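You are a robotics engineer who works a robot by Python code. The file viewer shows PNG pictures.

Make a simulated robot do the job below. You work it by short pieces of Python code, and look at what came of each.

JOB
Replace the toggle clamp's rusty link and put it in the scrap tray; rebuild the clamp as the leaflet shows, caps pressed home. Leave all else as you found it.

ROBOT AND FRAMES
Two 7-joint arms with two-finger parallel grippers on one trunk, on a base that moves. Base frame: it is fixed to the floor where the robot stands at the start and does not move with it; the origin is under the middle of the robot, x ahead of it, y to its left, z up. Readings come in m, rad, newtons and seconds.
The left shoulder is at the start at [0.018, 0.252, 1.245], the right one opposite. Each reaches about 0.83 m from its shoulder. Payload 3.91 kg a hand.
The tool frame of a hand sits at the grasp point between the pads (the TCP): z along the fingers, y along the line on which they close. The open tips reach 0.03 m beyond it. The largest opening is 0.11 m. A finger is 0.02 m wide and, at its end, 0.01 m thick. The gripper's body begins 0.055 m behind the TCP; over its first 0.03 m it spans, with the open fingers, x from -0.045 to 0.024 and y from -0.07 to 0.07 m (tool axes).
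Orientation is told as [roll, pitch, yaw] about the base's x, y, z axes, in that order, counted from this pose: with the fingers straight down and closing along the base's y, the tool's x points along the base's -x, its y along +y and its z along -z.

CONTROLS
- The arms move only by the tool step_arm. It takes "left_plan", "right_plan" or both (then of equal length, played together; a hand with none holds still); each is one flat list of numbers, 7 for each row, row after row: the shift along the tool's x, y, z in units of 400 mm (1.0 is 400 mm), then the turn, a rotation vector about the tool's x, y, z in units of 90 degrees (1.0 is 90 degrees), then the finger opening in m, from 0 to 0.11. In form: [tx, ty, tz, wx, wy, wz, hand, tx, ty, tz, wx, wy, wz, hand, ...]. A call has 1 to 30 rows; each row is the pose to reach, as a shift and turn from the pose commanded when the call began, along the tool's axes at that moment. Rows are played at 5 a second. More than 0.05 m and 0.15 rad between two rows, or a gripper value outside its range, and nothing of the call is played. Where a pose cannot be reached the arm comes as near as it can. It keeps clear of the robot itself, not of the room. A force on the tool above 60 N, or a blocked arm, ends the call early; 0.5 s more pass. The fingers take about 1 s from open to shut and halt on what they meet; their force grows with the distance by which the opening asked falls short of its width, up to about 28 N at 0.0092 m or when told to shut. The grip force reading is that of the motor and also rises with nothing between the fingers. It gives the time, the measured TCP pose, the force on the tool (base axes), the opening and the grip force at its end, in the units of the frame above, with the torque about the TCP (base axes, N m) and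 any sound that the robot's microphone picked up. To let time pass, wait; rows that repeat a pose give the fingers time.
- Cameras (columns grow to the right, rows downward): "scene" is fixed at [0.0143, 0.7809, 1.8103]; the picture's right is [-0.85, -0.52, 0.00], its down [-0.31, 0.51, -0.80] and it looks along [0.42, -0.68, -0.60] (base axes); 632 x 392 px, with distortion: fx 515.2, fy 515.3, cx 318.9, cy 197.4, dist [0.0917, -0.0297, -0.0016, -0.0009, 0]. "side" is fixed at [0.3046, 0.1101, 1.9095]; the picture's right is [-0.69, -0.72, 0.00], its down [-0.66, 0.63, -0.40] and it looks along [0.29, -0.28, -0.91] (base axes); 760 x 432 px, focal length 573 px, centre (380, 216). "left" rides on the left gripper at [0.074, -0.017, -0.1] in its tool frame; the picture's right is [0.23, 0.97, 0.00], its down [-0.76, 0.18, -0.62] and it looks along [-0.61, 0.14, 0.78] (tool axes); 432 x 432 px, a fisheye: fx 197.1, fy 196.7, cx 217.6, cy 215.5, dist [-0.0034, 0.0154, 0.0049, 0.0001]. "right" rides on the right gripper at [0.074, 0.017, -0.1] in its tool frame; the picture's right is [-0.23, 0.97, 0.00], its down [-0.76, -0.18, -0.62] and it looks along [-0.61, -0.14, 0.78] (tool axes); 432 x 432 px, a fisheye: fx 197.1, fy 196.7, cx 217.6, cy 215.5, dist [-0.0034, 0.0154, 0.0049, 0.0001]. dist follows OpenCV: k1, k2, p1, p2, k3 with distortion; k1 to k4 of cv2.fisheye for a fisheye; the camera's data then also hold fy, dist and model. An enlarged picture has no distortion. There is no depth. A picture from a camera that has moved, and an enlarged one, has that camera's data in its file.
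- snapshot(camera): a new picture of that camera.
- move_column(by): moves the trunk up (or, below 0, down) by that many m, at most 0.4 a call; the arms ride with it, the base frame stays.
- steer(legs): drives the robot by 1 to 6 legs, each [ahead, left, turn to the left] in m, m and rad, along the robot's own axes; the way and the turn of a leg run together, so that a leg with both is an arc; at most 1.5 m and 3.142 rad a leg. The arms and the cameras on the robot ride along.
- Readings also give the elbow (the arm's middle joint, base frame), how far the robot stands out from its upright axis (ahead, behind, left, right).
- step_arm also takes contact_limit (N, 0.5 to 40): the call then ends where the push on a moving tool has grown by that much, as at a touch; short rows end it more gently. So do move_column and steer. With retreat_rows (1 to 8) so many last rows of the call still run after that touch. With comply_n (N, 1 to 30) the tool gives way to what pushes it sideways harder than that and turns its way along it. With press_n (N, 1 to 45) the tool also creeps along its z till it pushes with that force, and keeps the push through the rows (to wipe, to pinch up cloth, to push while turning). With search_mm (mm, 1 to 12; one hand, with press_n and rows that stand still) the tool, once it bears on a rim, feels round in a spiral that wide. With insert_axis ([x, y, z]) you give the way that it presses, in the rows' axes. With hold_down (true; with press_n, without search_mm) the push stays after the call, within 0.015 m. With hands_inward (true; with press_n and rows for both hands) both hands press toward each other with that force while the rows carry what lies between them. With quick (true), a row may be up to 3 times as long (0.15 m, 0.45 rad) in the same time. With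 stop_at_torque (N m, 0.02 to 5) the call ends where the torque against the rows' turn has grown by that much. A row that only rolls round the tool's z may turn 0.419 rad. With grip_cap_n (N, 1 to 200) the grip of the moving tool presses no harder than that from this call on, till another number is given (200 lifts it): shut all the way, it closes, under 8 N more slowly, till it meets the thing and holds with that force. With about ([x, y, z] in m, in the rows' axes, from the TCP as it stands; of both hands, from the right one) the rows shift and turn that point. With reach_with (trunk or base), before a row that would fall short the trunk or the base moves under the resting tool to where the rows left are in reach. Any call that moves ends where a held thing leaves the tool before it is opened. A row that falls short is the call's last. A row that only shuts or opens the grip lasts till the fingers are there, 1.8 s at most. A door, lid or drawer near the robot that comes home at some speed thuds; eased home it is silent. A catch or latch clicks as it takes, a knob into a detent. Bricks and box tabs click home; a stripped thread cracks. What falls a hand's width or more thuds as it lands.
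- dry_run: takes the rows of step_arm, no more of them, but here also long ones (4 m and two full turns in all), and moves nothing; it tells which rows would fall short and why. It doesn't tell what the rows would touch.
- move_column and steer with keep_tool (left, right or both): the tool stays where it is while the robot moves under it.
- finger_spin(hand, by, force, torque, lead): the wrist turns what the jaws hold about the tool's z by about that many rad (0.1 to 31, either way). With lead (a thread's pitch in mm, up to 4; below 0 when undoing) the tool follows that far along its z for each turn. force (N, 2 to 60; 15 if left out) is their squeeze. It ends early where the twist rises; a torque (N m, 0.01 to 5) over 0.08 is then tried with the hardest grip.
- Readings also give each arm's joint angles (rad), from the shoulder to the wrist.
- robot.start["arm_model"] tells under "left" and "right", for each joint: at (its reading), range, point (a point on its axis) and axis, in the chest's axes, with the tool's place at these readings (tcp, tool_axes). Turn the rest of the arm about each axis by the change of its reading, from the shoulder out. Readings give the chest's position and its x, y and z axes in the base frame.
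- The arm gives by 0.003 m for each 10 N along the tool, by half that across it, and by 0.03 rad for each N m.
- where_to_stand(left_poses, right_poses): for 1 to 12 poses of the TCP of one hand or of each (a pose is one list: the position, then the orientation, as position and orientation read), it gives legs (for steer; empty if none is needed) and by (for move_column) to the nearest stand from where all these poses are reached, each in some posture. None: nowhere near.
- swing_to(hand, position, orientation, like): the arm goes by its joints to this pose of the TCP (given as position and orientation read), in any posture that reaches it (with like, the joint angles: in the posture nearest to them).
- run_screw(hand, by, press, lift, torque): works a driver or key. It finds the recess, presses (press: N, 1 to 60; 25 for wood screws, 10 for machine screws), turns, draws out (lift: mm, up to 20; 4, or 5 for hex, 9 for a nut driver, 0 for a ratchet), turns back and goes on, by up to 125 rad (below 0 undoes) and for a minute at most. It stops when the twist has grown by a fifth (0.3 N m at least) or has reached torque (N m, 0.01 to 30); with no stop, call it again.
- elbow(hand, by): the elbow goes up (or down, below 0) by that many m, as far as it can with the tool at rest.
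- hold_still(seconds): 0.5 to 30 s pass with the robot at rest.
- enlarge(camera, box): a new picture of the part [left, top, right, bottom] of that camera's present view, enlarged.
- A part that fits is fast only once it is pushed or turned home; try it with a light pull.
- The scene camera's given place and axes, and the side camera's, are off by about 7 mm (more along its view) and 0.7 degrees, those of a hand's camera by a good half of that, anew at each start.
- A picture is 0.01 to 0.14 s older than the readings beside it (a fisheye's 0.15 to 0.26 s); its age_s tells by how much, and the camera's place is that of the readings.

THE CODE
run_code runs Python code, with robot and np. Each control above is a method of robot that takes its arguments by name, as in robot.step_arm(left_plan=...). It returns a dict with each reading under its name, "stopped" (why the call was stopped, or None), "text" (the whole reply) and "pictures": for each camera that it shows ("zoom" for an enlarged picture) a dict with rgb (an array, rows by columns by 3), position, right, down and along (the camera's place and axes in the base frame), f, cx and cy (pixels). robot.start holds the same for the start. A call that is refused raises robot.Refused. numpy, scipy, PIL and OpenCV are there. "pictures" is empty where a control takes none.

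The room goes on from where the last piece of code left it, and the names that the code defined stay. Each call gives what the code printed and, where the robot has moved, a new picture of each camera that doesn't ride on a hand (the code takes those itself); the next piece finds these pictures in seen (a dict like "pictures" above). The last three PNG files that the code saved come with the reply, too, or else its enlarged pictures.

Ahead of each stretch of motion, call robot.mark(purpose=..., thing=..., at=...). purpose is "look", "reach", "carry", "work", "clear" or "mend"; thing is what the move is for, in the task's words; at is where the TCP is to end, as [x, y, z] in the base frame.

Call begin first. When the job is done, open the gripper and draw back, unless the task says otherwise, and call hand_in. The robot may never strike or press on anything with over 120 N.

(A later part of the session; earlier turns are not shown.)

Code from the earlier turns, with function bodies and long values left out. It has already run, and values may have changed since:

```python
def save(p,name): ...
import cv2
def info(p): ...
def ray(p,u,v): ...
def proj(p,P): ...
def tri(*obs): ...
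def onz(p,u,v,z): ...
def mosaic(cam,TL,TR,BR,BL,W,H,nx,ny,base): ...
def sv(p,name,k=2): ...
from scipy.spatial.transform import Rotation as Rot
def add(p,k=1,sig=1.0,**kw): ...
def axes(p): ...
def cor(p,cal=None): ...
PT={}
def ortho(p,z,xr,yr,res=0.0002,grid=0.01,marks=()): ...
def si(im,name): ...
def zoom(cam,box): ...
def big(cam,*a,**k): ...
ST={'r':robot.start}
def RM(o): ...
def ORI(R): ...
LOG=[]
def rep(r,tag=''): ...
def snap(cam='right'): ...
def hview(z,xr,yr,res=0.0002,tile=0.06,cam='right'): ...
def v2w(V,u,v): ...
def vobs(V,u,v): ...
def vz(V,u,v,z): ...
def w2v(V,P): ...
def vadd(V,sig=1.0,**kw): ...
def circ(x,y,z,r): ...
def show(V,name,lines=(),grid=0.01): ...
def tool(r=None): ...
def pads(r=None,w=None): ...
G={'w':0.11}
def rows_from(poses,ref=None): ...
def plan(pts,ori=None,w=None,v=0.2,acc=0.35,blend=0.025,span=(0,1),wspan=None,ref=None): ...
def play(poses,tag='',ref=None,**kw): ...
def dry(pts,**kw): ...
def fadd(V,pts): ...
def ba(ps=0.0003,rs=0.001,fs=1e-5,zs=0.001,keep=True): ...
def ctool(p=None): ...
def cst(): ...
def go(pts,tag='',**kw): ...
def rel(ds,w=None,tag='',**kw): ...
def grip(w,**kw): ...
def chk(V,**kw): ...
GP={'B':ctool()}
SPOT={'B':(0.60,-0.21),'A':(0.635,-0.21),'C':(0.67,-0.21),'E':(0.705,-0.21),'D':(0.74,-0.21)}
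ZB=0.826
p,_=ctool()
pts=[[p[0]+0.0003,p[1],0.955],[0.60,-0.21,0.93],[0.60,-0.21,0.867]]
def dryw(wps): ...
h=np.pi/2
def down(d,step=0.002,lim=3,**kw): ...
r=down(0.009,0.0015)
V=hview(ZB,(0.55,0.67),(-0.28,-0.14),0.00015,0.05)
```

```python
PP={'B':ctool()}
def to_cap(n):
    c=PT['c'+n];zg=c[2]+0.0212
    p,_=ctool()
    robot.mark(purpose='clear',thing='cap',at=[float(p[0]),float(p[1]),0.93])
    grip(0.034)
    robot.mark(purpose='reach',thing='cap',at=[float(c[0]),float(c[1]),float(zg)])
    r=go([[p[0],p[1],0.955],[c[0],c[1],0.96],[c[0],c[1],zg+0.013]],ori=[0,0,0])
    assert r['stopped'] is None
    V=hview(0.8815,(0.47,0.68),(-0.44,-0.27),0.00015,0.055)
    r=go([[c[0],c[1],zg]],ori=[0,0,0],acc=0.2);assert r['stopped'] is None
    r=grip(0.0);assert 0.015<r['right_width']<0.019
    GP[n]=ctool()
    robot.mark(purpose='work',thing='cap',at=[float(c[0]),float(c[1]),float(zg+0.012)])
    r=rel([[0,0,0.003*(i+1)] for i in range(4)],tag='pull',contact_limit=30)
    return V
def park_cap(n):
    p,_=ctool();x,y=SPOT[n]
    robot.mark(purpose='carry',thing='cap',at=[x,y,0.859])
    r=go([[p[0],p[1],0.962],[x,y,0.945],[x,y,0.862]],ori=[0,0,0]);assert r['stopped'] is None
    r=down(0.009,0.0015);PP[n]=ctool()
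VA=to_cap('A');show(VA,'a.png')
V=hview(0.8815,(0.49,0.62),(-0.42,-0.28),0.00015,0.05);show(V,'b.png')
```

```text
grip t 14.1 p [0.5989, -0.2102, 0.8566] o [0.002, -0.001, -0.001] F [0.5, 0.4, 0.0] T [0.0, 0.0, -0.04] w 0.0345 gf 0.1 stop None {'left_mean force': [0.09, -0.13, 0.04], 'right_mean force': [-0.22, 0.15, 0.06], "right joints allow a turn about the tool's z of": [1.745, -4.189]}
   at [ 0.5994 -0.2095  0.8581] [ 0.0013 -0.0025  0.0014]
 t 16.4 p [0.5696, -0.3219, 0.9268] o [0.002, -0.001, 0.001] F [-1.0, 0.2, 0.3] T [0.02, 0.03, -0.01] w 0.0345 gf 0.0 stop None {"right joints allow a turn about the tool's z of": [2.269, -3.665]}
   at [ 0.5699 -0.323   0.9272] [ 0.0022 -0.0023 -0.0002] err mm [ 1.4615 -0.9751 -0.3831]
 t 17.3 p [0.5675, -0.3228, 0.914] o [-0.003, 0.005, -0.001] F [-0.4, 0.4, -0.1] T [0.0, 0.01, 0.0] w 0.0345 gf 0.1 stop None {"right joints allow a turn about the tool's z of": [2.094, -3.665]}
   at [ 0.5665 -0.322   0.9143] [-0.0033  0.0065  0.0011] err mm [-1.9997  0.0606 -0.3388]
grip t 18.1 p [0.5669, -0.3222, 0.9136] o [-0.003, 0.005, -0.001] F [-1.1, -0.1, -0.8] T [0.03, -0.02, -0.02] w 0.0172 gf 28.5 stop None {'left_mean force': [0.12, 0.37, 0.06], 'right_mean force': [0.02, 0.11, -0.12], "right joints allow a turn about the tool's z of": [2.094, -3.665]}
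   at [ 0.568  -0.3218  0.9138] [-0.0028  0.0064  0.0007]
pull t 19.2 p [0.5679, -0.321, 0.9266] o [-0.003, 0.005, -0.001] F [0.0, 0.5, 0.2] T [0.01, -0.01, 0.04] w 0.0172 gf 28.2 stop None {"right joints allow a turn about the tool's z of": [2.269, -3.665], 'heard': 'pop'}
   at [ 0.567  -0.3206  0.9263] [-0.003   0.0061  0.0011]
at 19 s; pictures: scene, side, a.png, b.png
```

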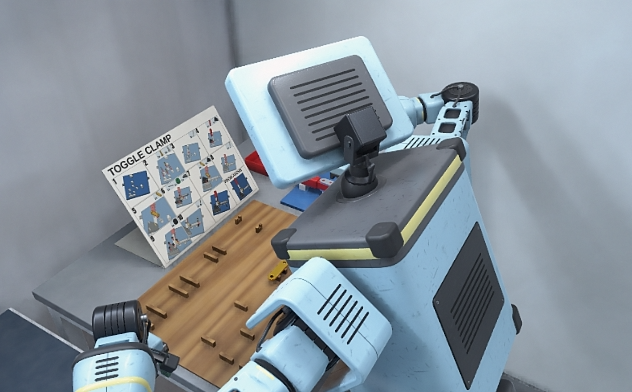

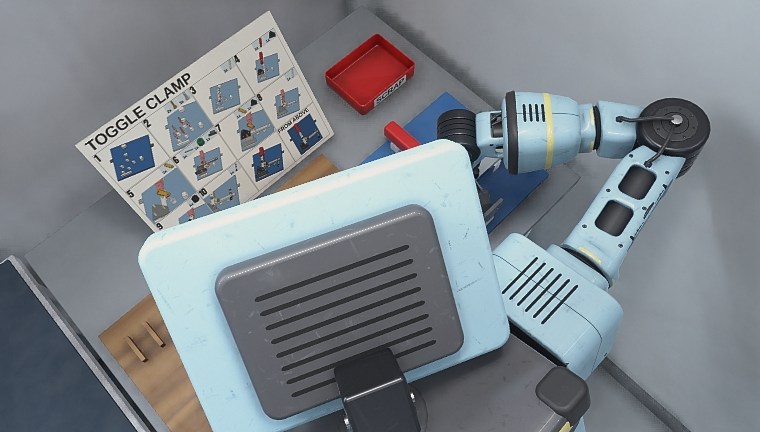

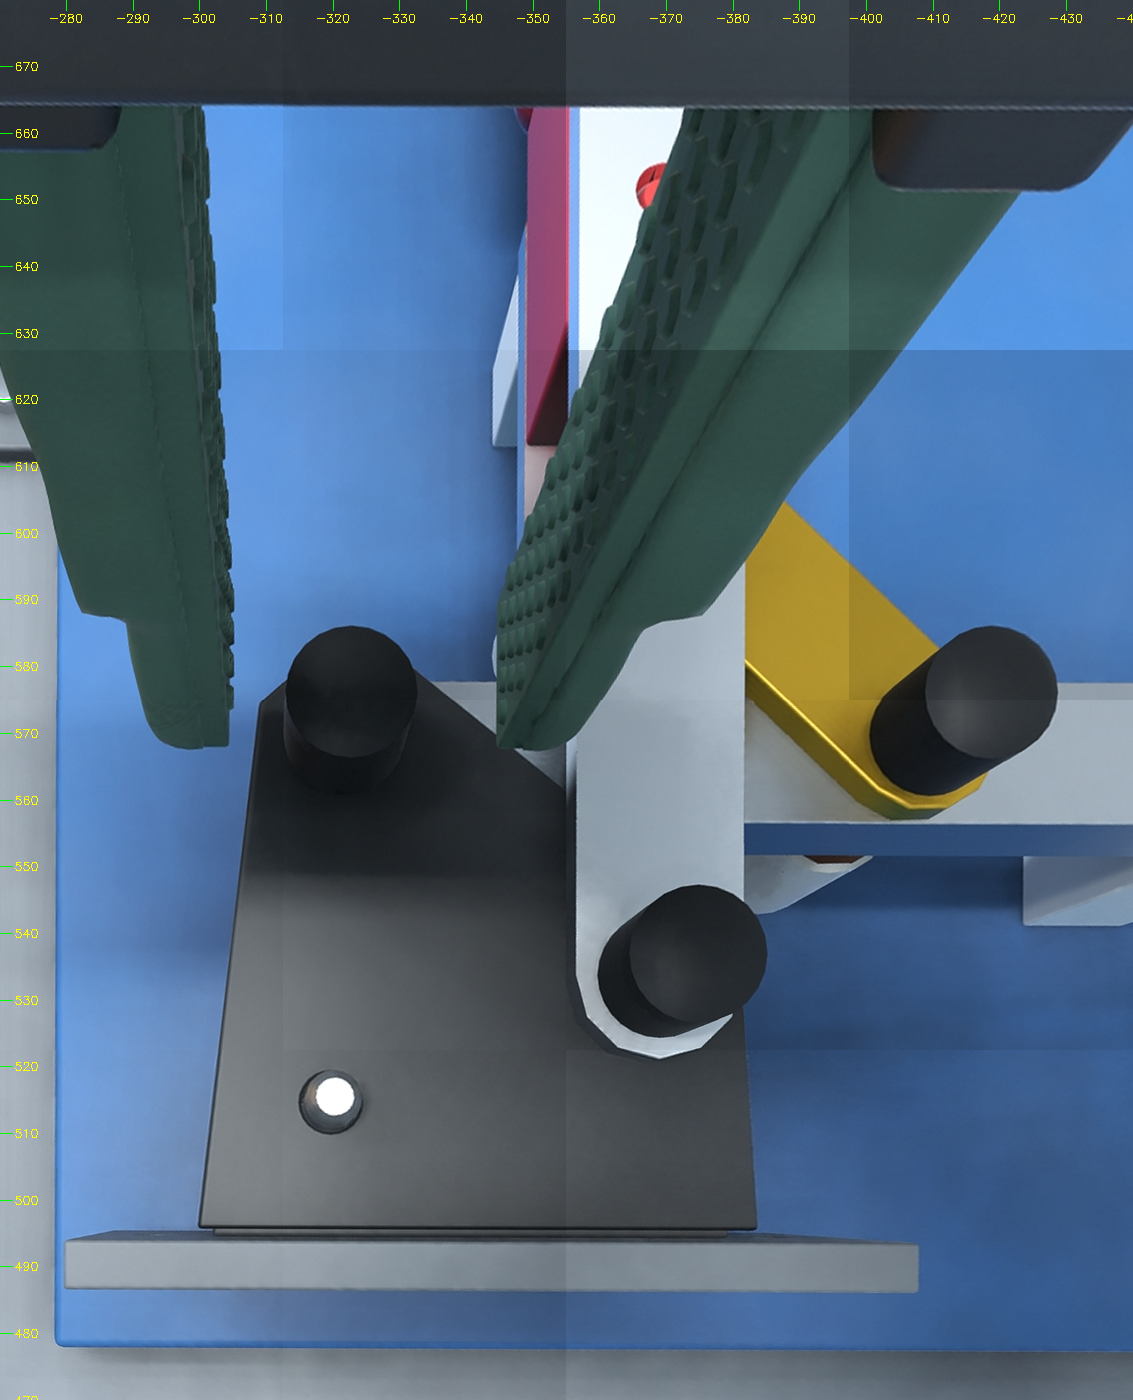

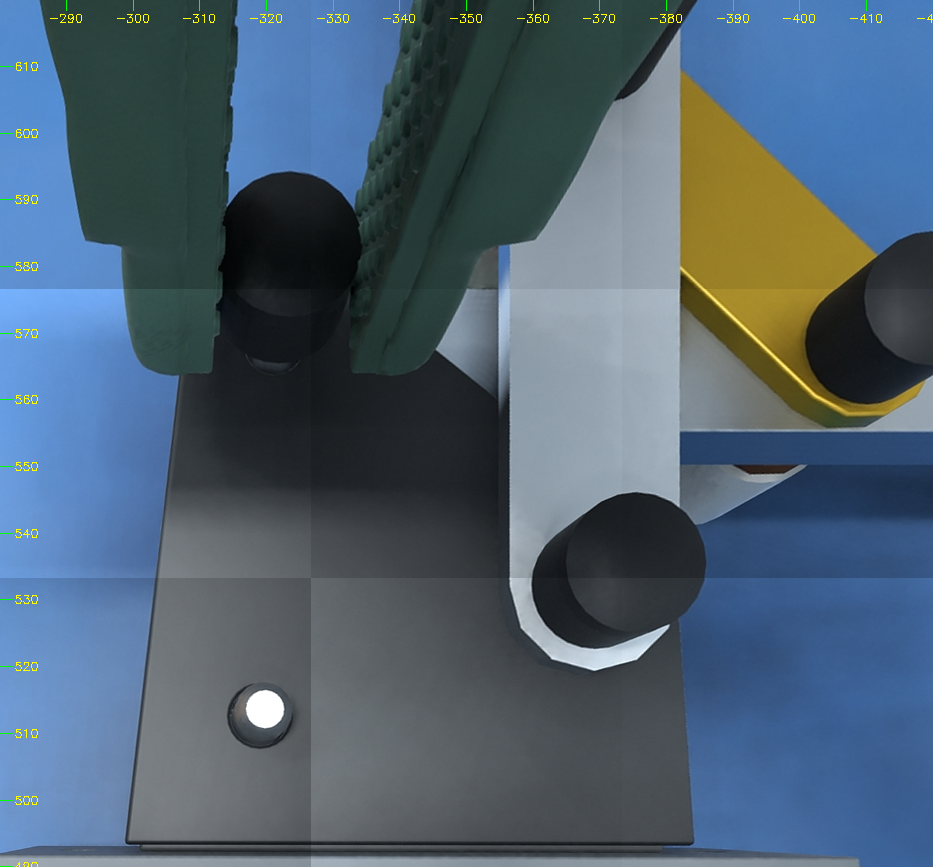

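```python
def shift(Va,Vb,box):
    a,b=[cv2.cvtColor(v['rgb'],cv2.COLOR_RGB2GRAY)[box[1]:box[3],box[0]:box[2]].astype(np.float32) for v in(Va,Vb)]
    M=np.eye(2,3,dtype=np.float32)
    cc,M=cv2.findTransformECC(a,b,M,cv2.MOTION_AFFINE,(3,200,1e-6),None,15);return cc,M
Vx=hview(0.8815,(0.49,0.62),(-0.42,-0.28),0.00015,0.05);print(shift(V,Vx,(50,430,930,866)),Vx['pin']['position']-V['pin']['position'],snap()['age_s'])
rep(robot.hold_still(seconds=0.5));cst()
Vy=hview(0.8815,(0.49,0.62),(-0.42,-0.28),0.00015,0.05);print(shift(V,Vy,(50,430,930,866)),Vy['pin']['position']-V['pin']['position'])
Vy=hview(0.8815,(0.47,0.68),(-0.44,-0.27),0.00015,0.055);show(Vy,'a.png')
```

```text
(0.966722612049292, array([[ 1.0005,  0.0002, -0.3813],
       [-0.0022,  0.9983,  1.385 ]], dtype=float32)) [0. 0. 0.] 0.184
 t 19.7 p [0.5679, -0.3211, 0.9263] o [-0.003, 0.005, -0.001] F [-0.1, 0.0, 0.1] T [-0.02, 0.0, 0.01] w 0.0172 gf 27.9 stop None {'left_mean force': [0.03, -0.04, 0.21], 'right_mean force': [0.35, -0.04, -0.25]}
cam-derived [ 0.567  -0.3206  0.9261] [-0.0025  0.0063  0.0008]
(0.9913086325174533, array([[0.984 , 0.0007, 1.5206],
       [0.0004, 0.9854, 6.3052]], dtype=float32)) [ 0.      0.     -0.0002]
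at 20 s; pictures: scene, side, a.png
```

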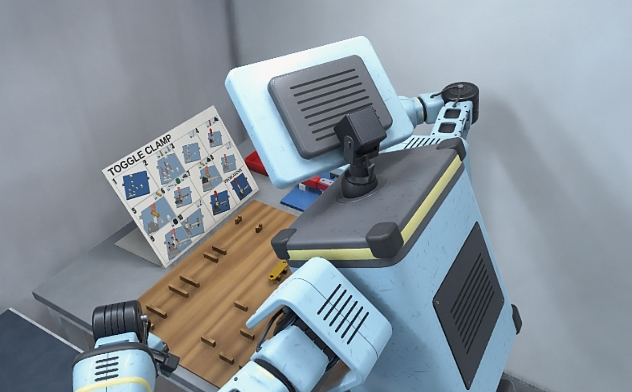

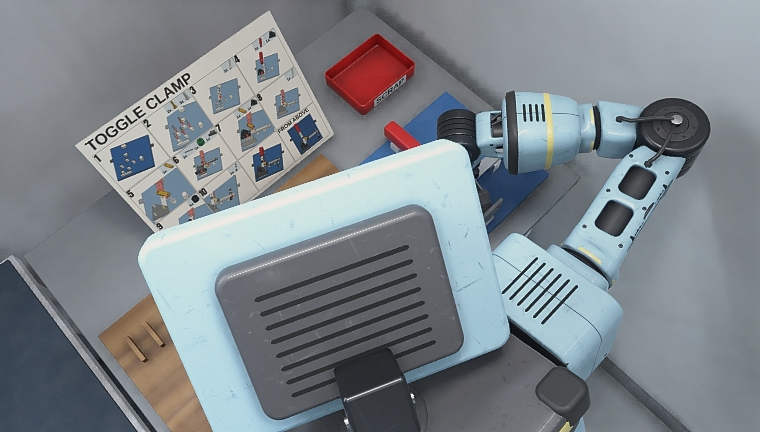

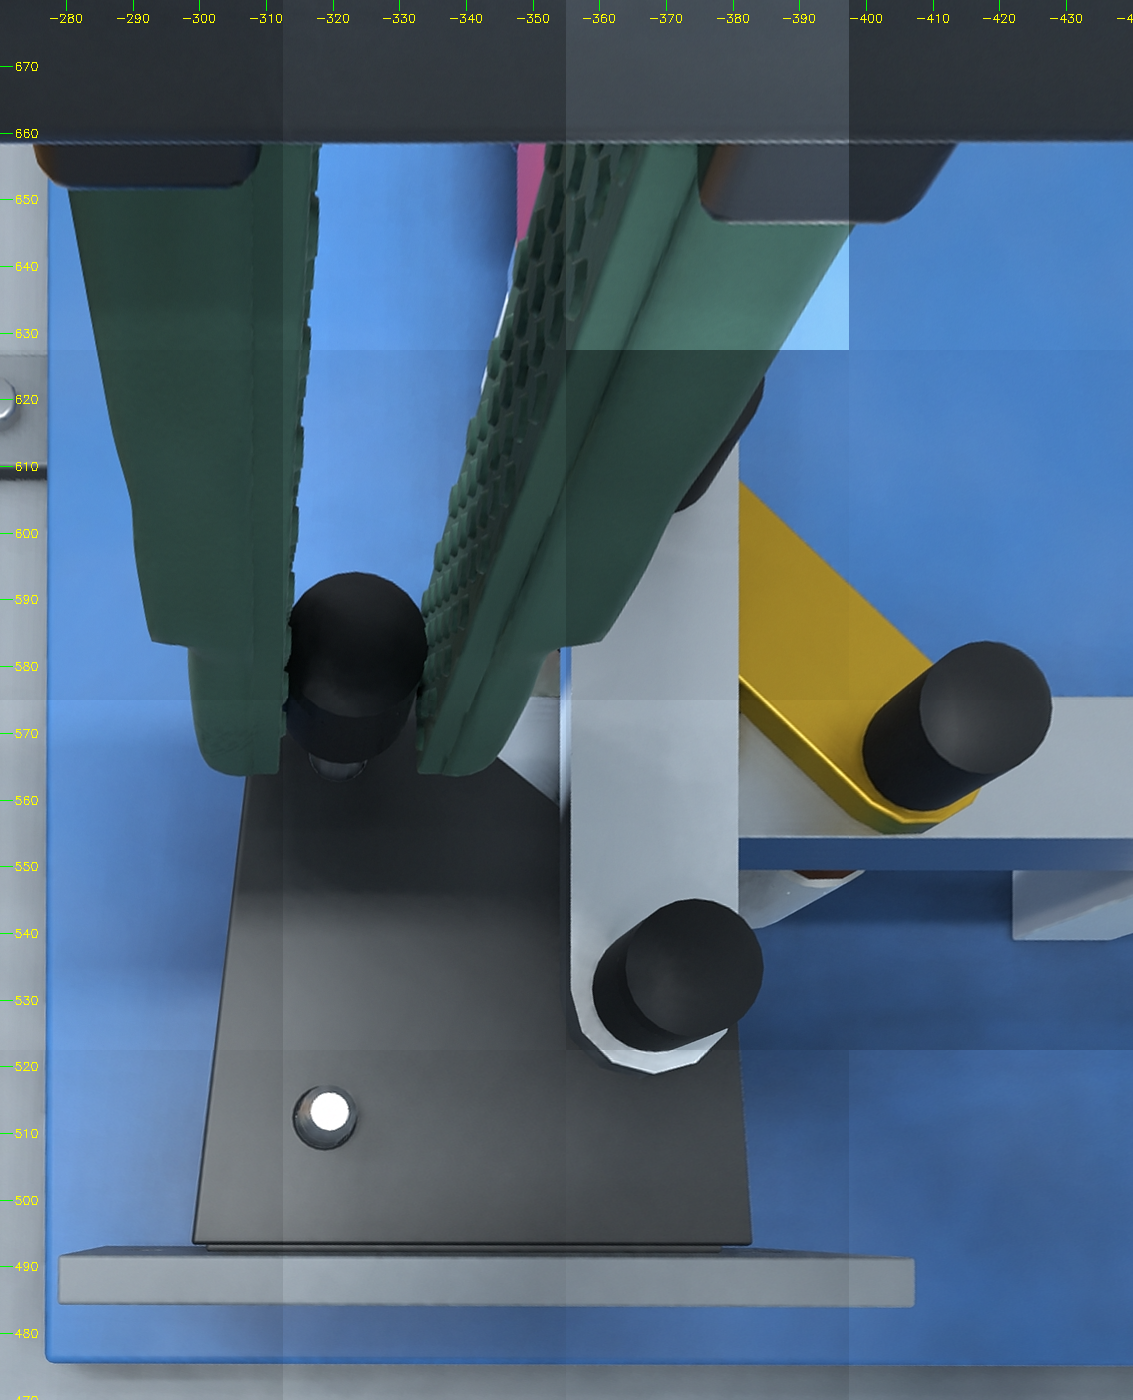

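```python
CMD={'p':np.array([0.5677,-0.3216,0.9266]),'R':RM([-0.0027,0.0044,-0.0004])}
def cmd(): return CMD['p'].copy(),CMD['R'].copy()
HIST=[]
def rep(r,tag=''):
    ST['r']=r;LOG.append(r['text'])
    extra={k:v for k,v in r.items() if k not in robot.start and k!='pictures' and not k.startswith(('left','right joints','stopped in'))}
    print(tag,'t',r['time_s'],'F',r['right_force'],'T',r['right_ft_torque'],'w',r['right_width'],'gf',r['right_finger_force'],'elb',r['right_elbow'][1],'stop',(r['stopped'] or '')[:110],extra)
    return r
def play(poses,tag='',gain=0.0,**kw):
    ref=cmd();r=robot.step_arm(right_plan=rows_from(poses,ref),**kw);G['w']=poses[-1][2];rep(r,tag)
    pm,Rm=ctool();pm2=(pm+np.array(r['right_position'])+[0,0,0.0009])/2
    if r['stopped'] is None and 'press_n' not in kw: CMD['p'],CMD['R']=poses[-1][0].copy(),poses[-1][1].copy()
    elif 'press_n' in kw: CMD['p']=np.r_[poses[-1][0][:2],pm2[2]];gain=0
    else:
        Q=np.array([ref[0]]+[q[0] for q in poses]);t=np.linspace(0,len(Q)-1,400)
        D=np.stack([np.interp(t,np.arange(len(Q)),Q[:,j]) for j in range(3)],-1);i=np.argmin(np.linalg.norm(D-pm2,axis=1))
        CMD['p']=D[i];CMD['R']=([ref[1]]+[q[1] for q in poses])[int(round(t[i]))];gain=0
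    e=pm2-CMD['p'];er=Rot.from_matrix(Rm@CMD['R'].T).as_rotvec();HIST.append((CMD['p'].copy(),e,er))
    print('   cmd',CMD['p'],ORI(CMD['R']),'meas-cmd mm',(e*1000).round(1),'mrad',(er*1000).round(1))
    CMD['p']=CMD['p']+gain*e;CMD['R']=Rot.from_rotvec(gain*er).as_matrix()@CMD['R']
    return r
def go(pts,tag='go',settle=0,gain=0.1,**kw):
    ps=plan(pts,ref=cmd(),**kw);return play(ps+[ps[-1]]*settle,tag,gain=gain)
def dry(pts,**kw):
    ps=plan(pts,ref=cmd(),**kw);t=robot.dry_run(right_plan=rows_from(ps,cmd()))['text'];print(len(ps),t);return t=='every row is in reach'
def rel(ds,w=None,tag='',**kw):
    ref=cmd();ws=w if isinstance(w,list) else [G['w'] if w is None else w]*len(ds)
    return play([(ref[0]+np.array(d,float),ref[1],wi) for d,wi in zip(ds,ws)],tag,**kw)
def fl(p): return [round(float(x),4) for x in p]
def to_cap(n):
    c=PT['c'+n];zg=c[2]+0.0212
    p,_=cmd()
    robot.mark(purpose='clear',thing='cap',at=fl([p[0],p[1],0.93]))
    grip(0.034)
    robot.mark(purpose='reach',thing='cap',at=fl([c[0],c[1],zg]))
    r=go([[p[0],p[1],0.965],[c[0],c[1],0.965],[c[0],c[1],zg+0.013]],ori=[0,0,0],settle=1)
    assert r['stopped'] is None
    V=hview(0.8815,(0.47,0.68),(-0.44,-0.27),0.00015,0.055);V['cmd']=cmd()
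    r=go([[c[0],c[1],zg]],ori=[0,0,0],acc=0.2);assert r['stopped'] is None
    r=grip(0.0);assert 0.015<r['right_width']<0.019
    GP[n]=cmd()
    V2=hview(0.8815,(0.47,0.68),(-0.44,-0.27),0.00015,0.055);V2['cmd']=cmd()
    robot.mark(purpose='work',thing='cap',at=fl([c[0],c[1],zg+0.012]))
    r=rel([[0,0,0.003*(i+1)] for i in range(4)],tag='pull',contact_limit=30)
    assert r['stopped'] is None and r['right_force'][2]>-3
    return V,V2
def park_cap(n):
    p,_=cmd();x,y=SPOT[n]
    robot.mark(purpose='carry',thing='cap',at=[x,y,0.859])
    r=go([[p[0],p[1],0.965],[x,y,0.95],[x,y,0.863]],ori=[0,0,0]);assert r['stopped'] is None
    r=down(0.009,0.0015);PP[n]=cmd();assert r['stopped']
park_cap('A')
VC=to_cap('C');show(VC[0],'a.png');show(VC[1],'b.png')
```

```text
go t 22.1 F [0.2, 0.1, -1.4] T [0.02, 0.01, 0.0] w 0.0172 gf 27.4 elb -0.403 stop  {}
   cmd [ 0.635 -0.21   0.863] [-0.  0. -0.] meas-cmd mm [-0.7  1.7 -0.7] mrad [1.3 3.3 2.4]
down t 23.6 F [0.3, -0.2, 0.7] T [0.03, 0.02, 0.0] w 0.0172 gf 28.0 elb -0.4116 stop stopped in row 5 (right hand): the force on the tool changed by as much as was asked; the commanded pose now l {}
   cmd [ 0.6349 -0.2098  0.8588] [0.0001 0.0003 0.0002] meas-cmd mm [ 1.1  0.6 -0. ] mrad [-2.   2.2  4.1]
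grip t 24.1 F [0.3, -0.4, -0.1] T [0.04, 0.01, -0.02] w 0.0343 gf 0.1 elb -0.4116 stop  {'right_mean force': [0.03, 0.06, 0.33]}
   cmd [ 0.6349 -0.2098  0.8588] [0.0001 0.0003 0.0002] meas-cmd mm [ 1.1  0.6 -0.1] mrad [-1.9  2.2  3.9]
go t 26.8 F [-0.8, -0.3, 0.2] T [0.01, 0.0, 0.03] w 0.0343 gf 0.1 elb -0.5021 stop  {}
   cmd [ 0.5316 -0.3673  0.9318] [-0.  0.  0.] meas-cmd mm [ 0.4  0.2 -0.7] mrad [-0.5  0.6  3.4]
go t 27.7 F [-0.5, 0.8, 0.5] T [0.01, 0.0, -0.01] w 0.0343 gf 0.1 elb -0.4994 stop  {}
   cmd [ 0.5316 -0.3673  0.9188] [-0.  0.  0.] meas-cmd mm [ 0.5  0.3 -0.4] mrad [-0.   0.6  2.6]
grip t 28.5 F [-0.7, 0.1, 0.0] T [0.0, -0.01, -0.02] w 0.017 gf 28.1 elb -0.4994 stop  {'right_mean force': [-0.08, 0.72, 0.31]}
   cmd [ 0.5316 -0.3672  0.9188] [-0.      0.0001  0.0003] meas-cmd mm [ 0.  -0.5 -0.1] mrad [-0.3 -0.3  0.3]
pull t 29.7 F [-0.3, -0.4, 0.4] T [0.01, -0.01, 0.0] w 0.017 gf 28.0 elb -0.5001 stop  {'heard': 'pop'}
   cmd [ 0.5316 -0.3672  0.9308] [-0.      0.0001  0.0003] meas-cmd mm [ 0.1 -0.1  1.7] mrad [ 0.6 -2.4  3.2]
at 30 s; pictures: scene, side, a.png, b.png
```

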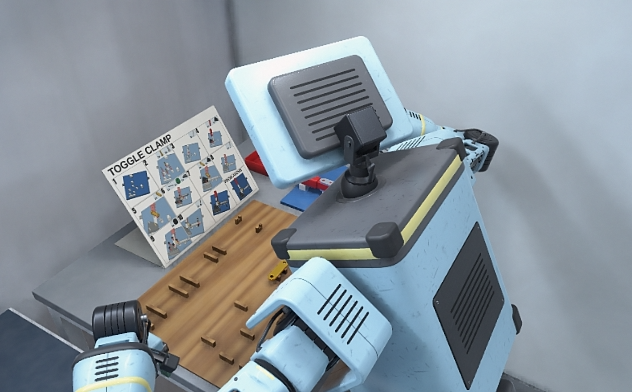

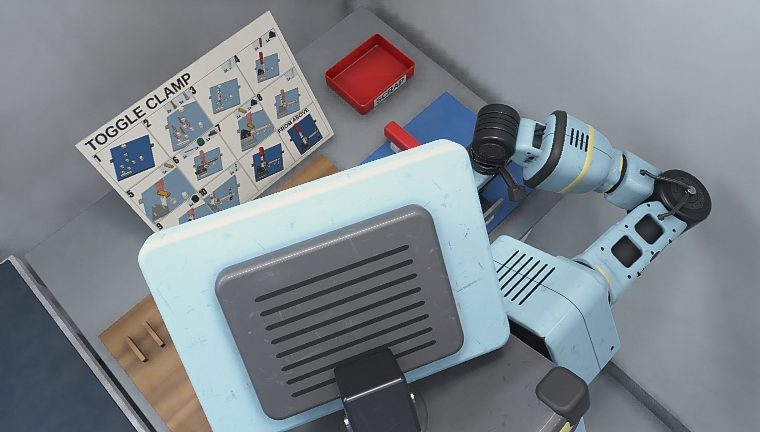

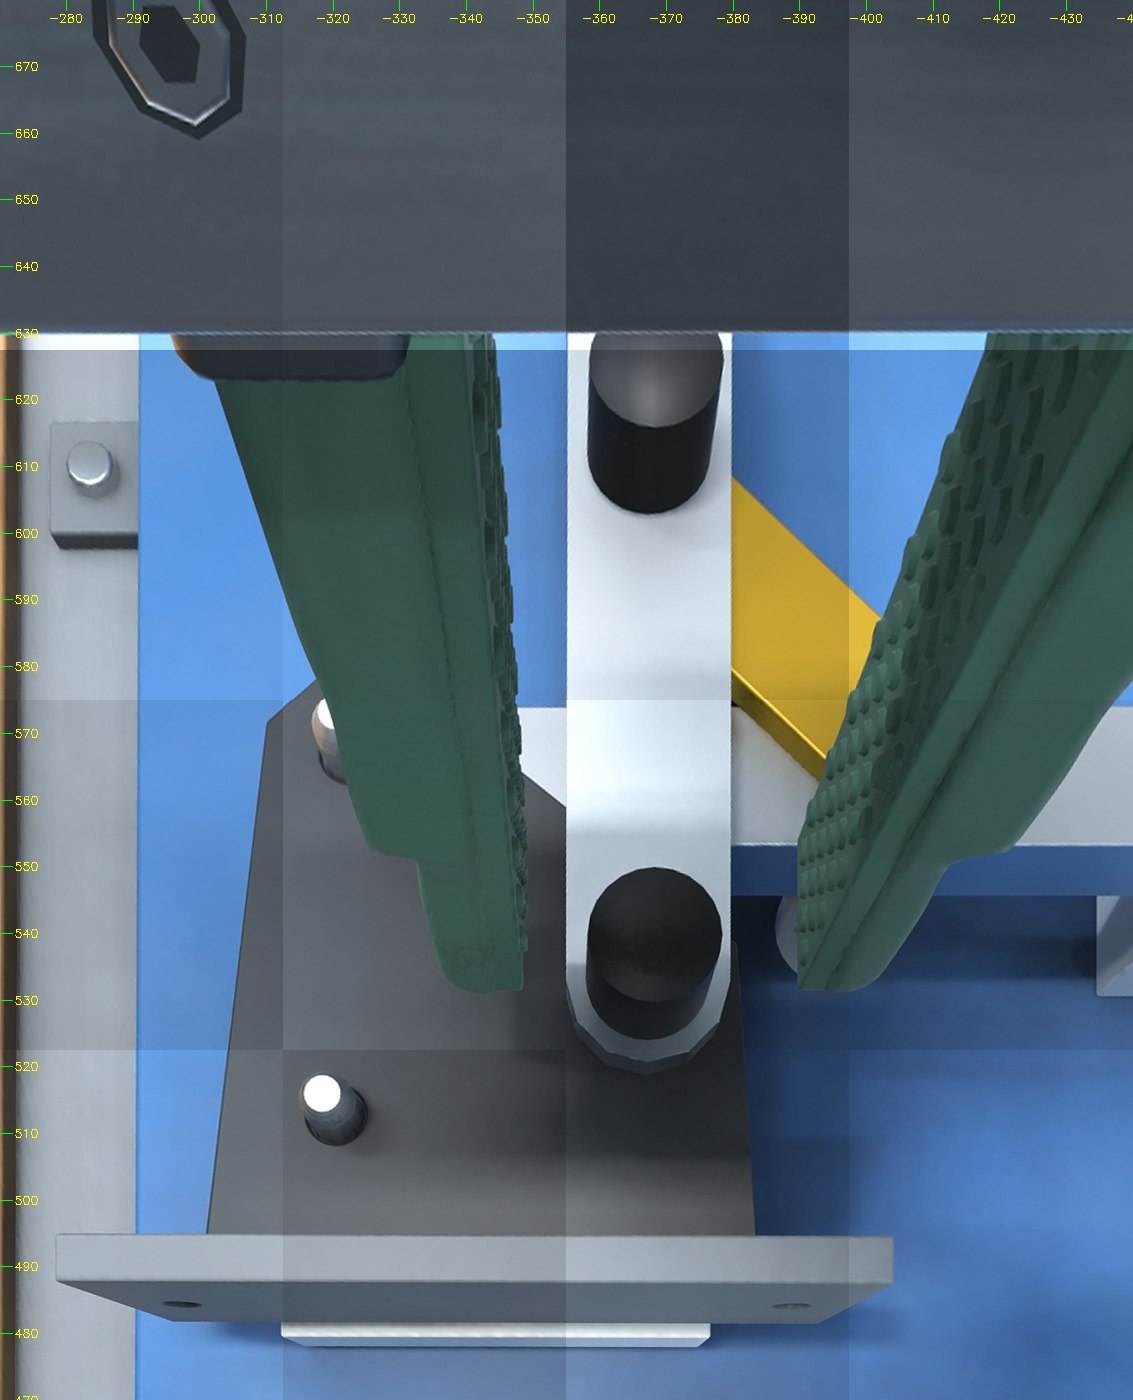

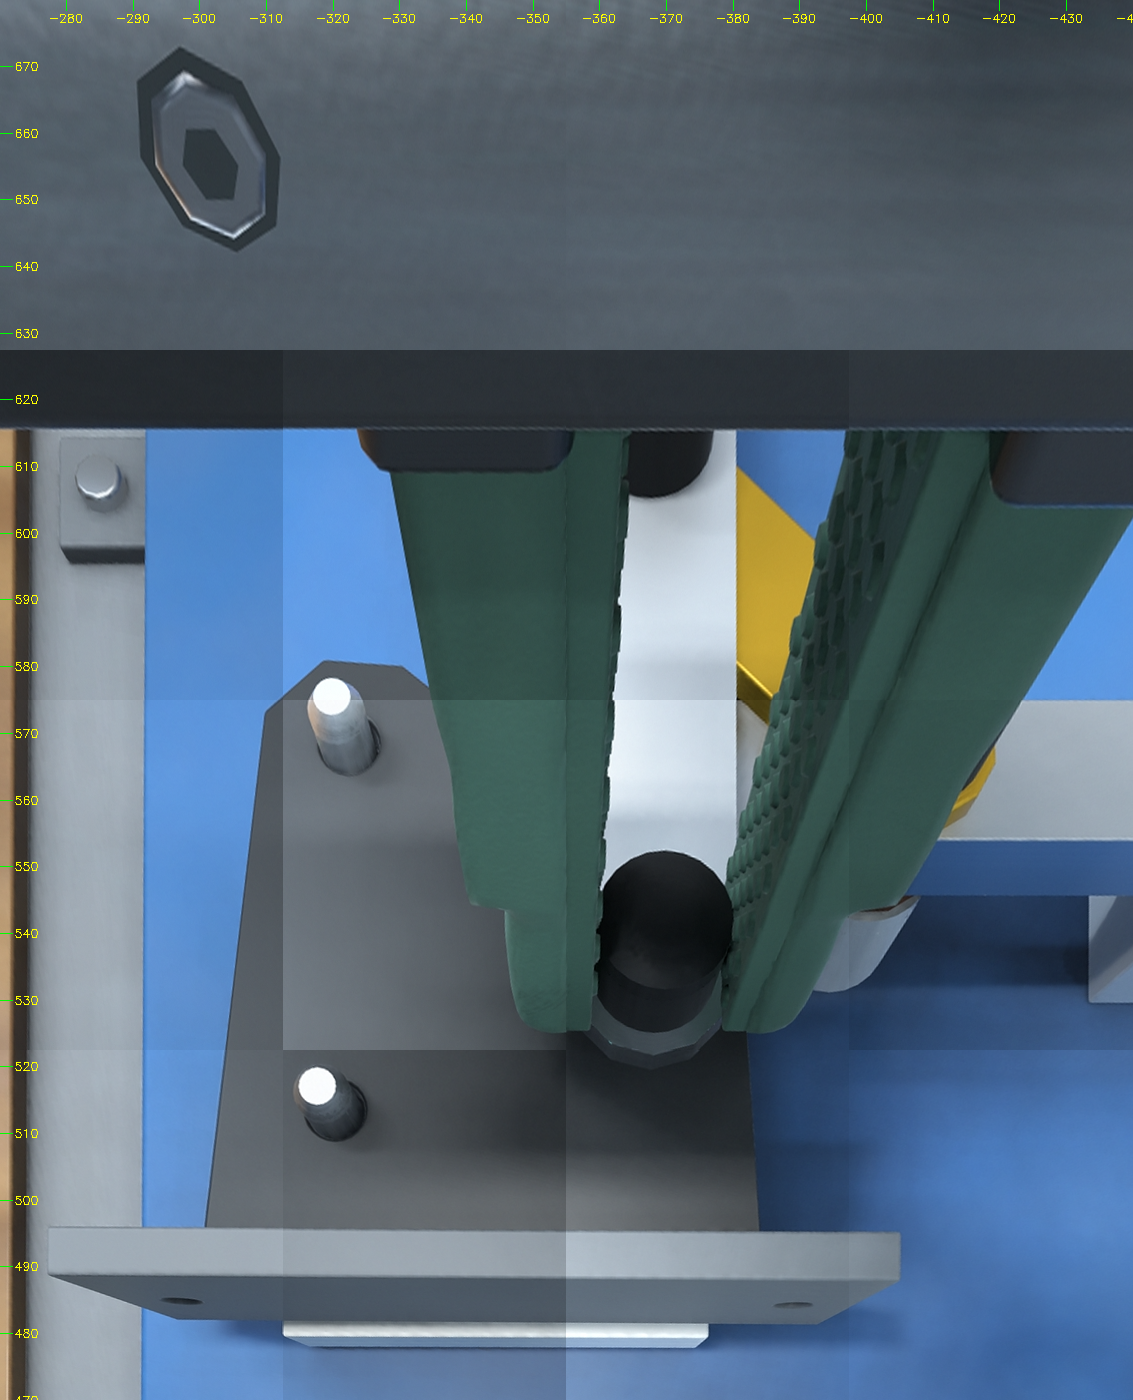

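```python
print(ST['r']['right_elbow'],ST['r']['right_joint angles'])
park_cap('C')
VE=to_cap('E');park_cap('E')
VD=to_cap('D');park_cap('D')
show(VE[1],'a.png');show(VD[0],'b.png')
Vcaps=hview(ZB+0.012,(0.56,0.83),(-0.29,-0.07),0.0002,0.06);Vcaps['cmd']=cmd();show(Vcaps,'c.png')
```

```text
[0.2601, -0.5001, 1.0529] [-0.136, 1.264, 0.71, 2.334, 1.442, -1.799, 0.553]
go t 32.3 F [-0.3, 0.3, -0.3] T [-0.03, 0.0, 0.01] w 0.017 gf 28.4 elb -0.4126 stop  {}
   cmd [ 0.67  -0.21   0.863] [ 0.  0. -0.] meas-cmd mm [-0.2 -0.1  1. ] mrad [ 1.5 -0.3  3.4]
down t 33.8 F [-0.5, -0.2, -0.7] T [-0.01, 0.03, -0.01] w 0.017 gf 28.6 elb -0.4115 stop stopped in row 5 (right hand): the force on the tool changed by as much as was asked; the commanded pose now l {}
   cmd [ 0.67   -0.21    0.8588] [ 0.0001 -0.      0.0003] meas-cmd mm [ 0.2 -0.4  0. ] mrad [1.  0.5 3. ]
grip t 34.4 F [-0.8, 0.2, 1.1] T [0.01, 0.01, -0.01] w 0.0343 gf 0.0 elb -0.4115 stop  {'right_mean force': [-0.3, 0.33, 0.34]}
   cmd [ 0.67   -0.21    0.8588] [ 0.0001 -0.      0.0003] meas-cmd mm [ 0.2 -0.4 -0.1] mrad [1.1 0.6 2.7]
go t 37.3 F [-0.4, 0.0, -0.2] T [-0.03, 0.01, 0.02] w 0.0343 gf 0.0 elb -0.5056 stop  {}
   cmd [ 0.5683 -0.4088  0.928 ] [-0.  0. -0.] meas-cmd mm [-1.  -1.2 -0.6] mrad [0.4 1.2 3.6]
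go t 38.2 F [0.3, -0.9, 0.5] T [-0.01, 0.03, 0.0] w 0.0343 gf 0.2 elb -0.502 stop  {}
   cmd [ 0.5683 -0.4088  0.915 ] [ 0.  0. -0.] meas-cmd mm [-1.3  0.3 -1.2] mrad [-0.8  0.6  2.4]
grip t 38.8 F [-0.1, 0.4, 0.7] T [0.0, 0.0, -0.01] w 0.0171 gf 27.6 elb -0.502 stop  {'right_mean force': [-0.04, -0.01, -0.02]}
   cmd [ 0.5682 -0.4087  0.9149] [-0.0001  0.0001  0.0002] meas-cmd mm [-1.2  0.4 -1. ] mrad [-0.9  0.2  1.9]
pull t 40.1 F [0.5, -0.4, 0.1] T [-0.03, 0.0, -0.01] w 0.0171 gf 27.8 elb -0.5049 stop  {'heard': 'pop'}
   cmd [ 0.5682 -0.4087  0.9269] [-0.0001  0.0001  0.0002] meas-cmd mm [ 0.5 -0.3 -0. ] mrad [ 0.2 -0.7  1. ]
go t 43.0 F [-0.4, -0.3, -0.4] T [-0.03, 0.02, 0.01] w 0.0171 gf 27.7 elb -0.3894 stop  {}
   cmd [ 0.705 -0.21   0.863] [-0.  0.  0.] meas-cmd mm [0.2 1.5 0.3] mrad [-1.3 -1.2  0.1]
down t 44.6 F [-0.6, -0.8, 0.7] T [-0.02, 0.0, 0.01] w 0.0171 gf 27.8 elb -0.3894 stop stopped in row 5 (right hand): the force on the tool changed by as much as was asked; the commanded pose now l {}
   cmd [ 0.705  -0.2098  0.8591] [-0.0001 -0.0001  0.    ] meas-cmd mm [ 0.6  0.8 -0. ] mrad [-0.5  1.   2.2]
grip t 45.1 F [-0.1, -1.0, 0.5] T [-0.02, -0.02, 0.02] w 0.0342 gf 0.0 elb -0.3894 stop  {'right_mean force': [0.14, -0.14, 0.09]}
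   cmd [ 0.705  -0.2098  0.8591] [-0.0001 -0.0001  0.    ] meas-cmd mm [ 0.7  0.9 -0.1] mrad [-0.4  1.   2.4]
go t 47.8 F [-0.3, 0.5, -0.3] T [-0.01, -0.02, 0.01] w 0.0342 gf 0.1 elb -0.5041 stop  {}
   cmd [ 0.6083 -0.3669  0.9329] [0. 0. 0.] meas-cmd mm [-0.1 -1.  -0.4] mrad [-1.5  1.1  4.6]
go t 48.6 F [-0.6, -0.3, 0.0] T [-0.01, 0.01, -0.01] w 0.0342 gf 0.0 elb -0.507 stop  {}
   cmd [ 0.6083 -0.3669  0.9199] [-0.  0. -0.] meas-cmd mm [-0.2  0.  -1.5] mrad [-1.2  0.1  3.7]
grip t 49.2 F [1.0, 2.1, 0.5] T [0.0, -0.03, -0.01] w 0.017 gf 28.4 elb -0.507 stop  {'right_mean force': [-0.05, 0.09, 0.09]}
   cmd [ 0.6083 -0.3669  0.9197] [-0.0001  0.      0.0004] meas-cmd mm [-0.1  0.2 -1.2] mrad [-1.2 -0.2  3.4]
pull t 50.5 F [-1.4, 0.1, 0.3] T [-0.03, 0.01, 0.02] w 0.017 gf 28.5 elb -0.5079 stop  {'heard': 'pop'}
   cmd [ 0.6083 -0.3669  0.9317] [-0.0001  0.      0.0004] meas-cmd mm [-1.4  0.1 -1. ] mrad [-2.3  0.3  1.3]
go t 53.1 F [0.6, -0.1, 0.1] T [0.0, -0.01, 0.03] w 0.017 gf 28.1 elb -0.3822 stop  {}
   cmd [ 0.74  -0.21   0.863] [-0.  0.  0.] meas-cmd mm [ 1.3 -0.3 -0.5] mrad [-0.8 -1.5  2.7]
down t 54.6 F [0.4, 0.5, -0.6] T [0.04, 0.01, -0.01] w 0.017 gf 28.0 elb -0.3821 stop stopped in row 5 (right hand): the force on the tool changed by as much as was asked; the commanded pose now l {}
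   cmd [ 0.7401 -0.21    0.8584] [-0.0001 -0.0002  0.0003] meas-cmd mm [-0.2 -0.6 -0. ] mrad [-0.4  1.2  2. ]
at 55 s; pictures: scene, side, a.png, b.png, c.png
```

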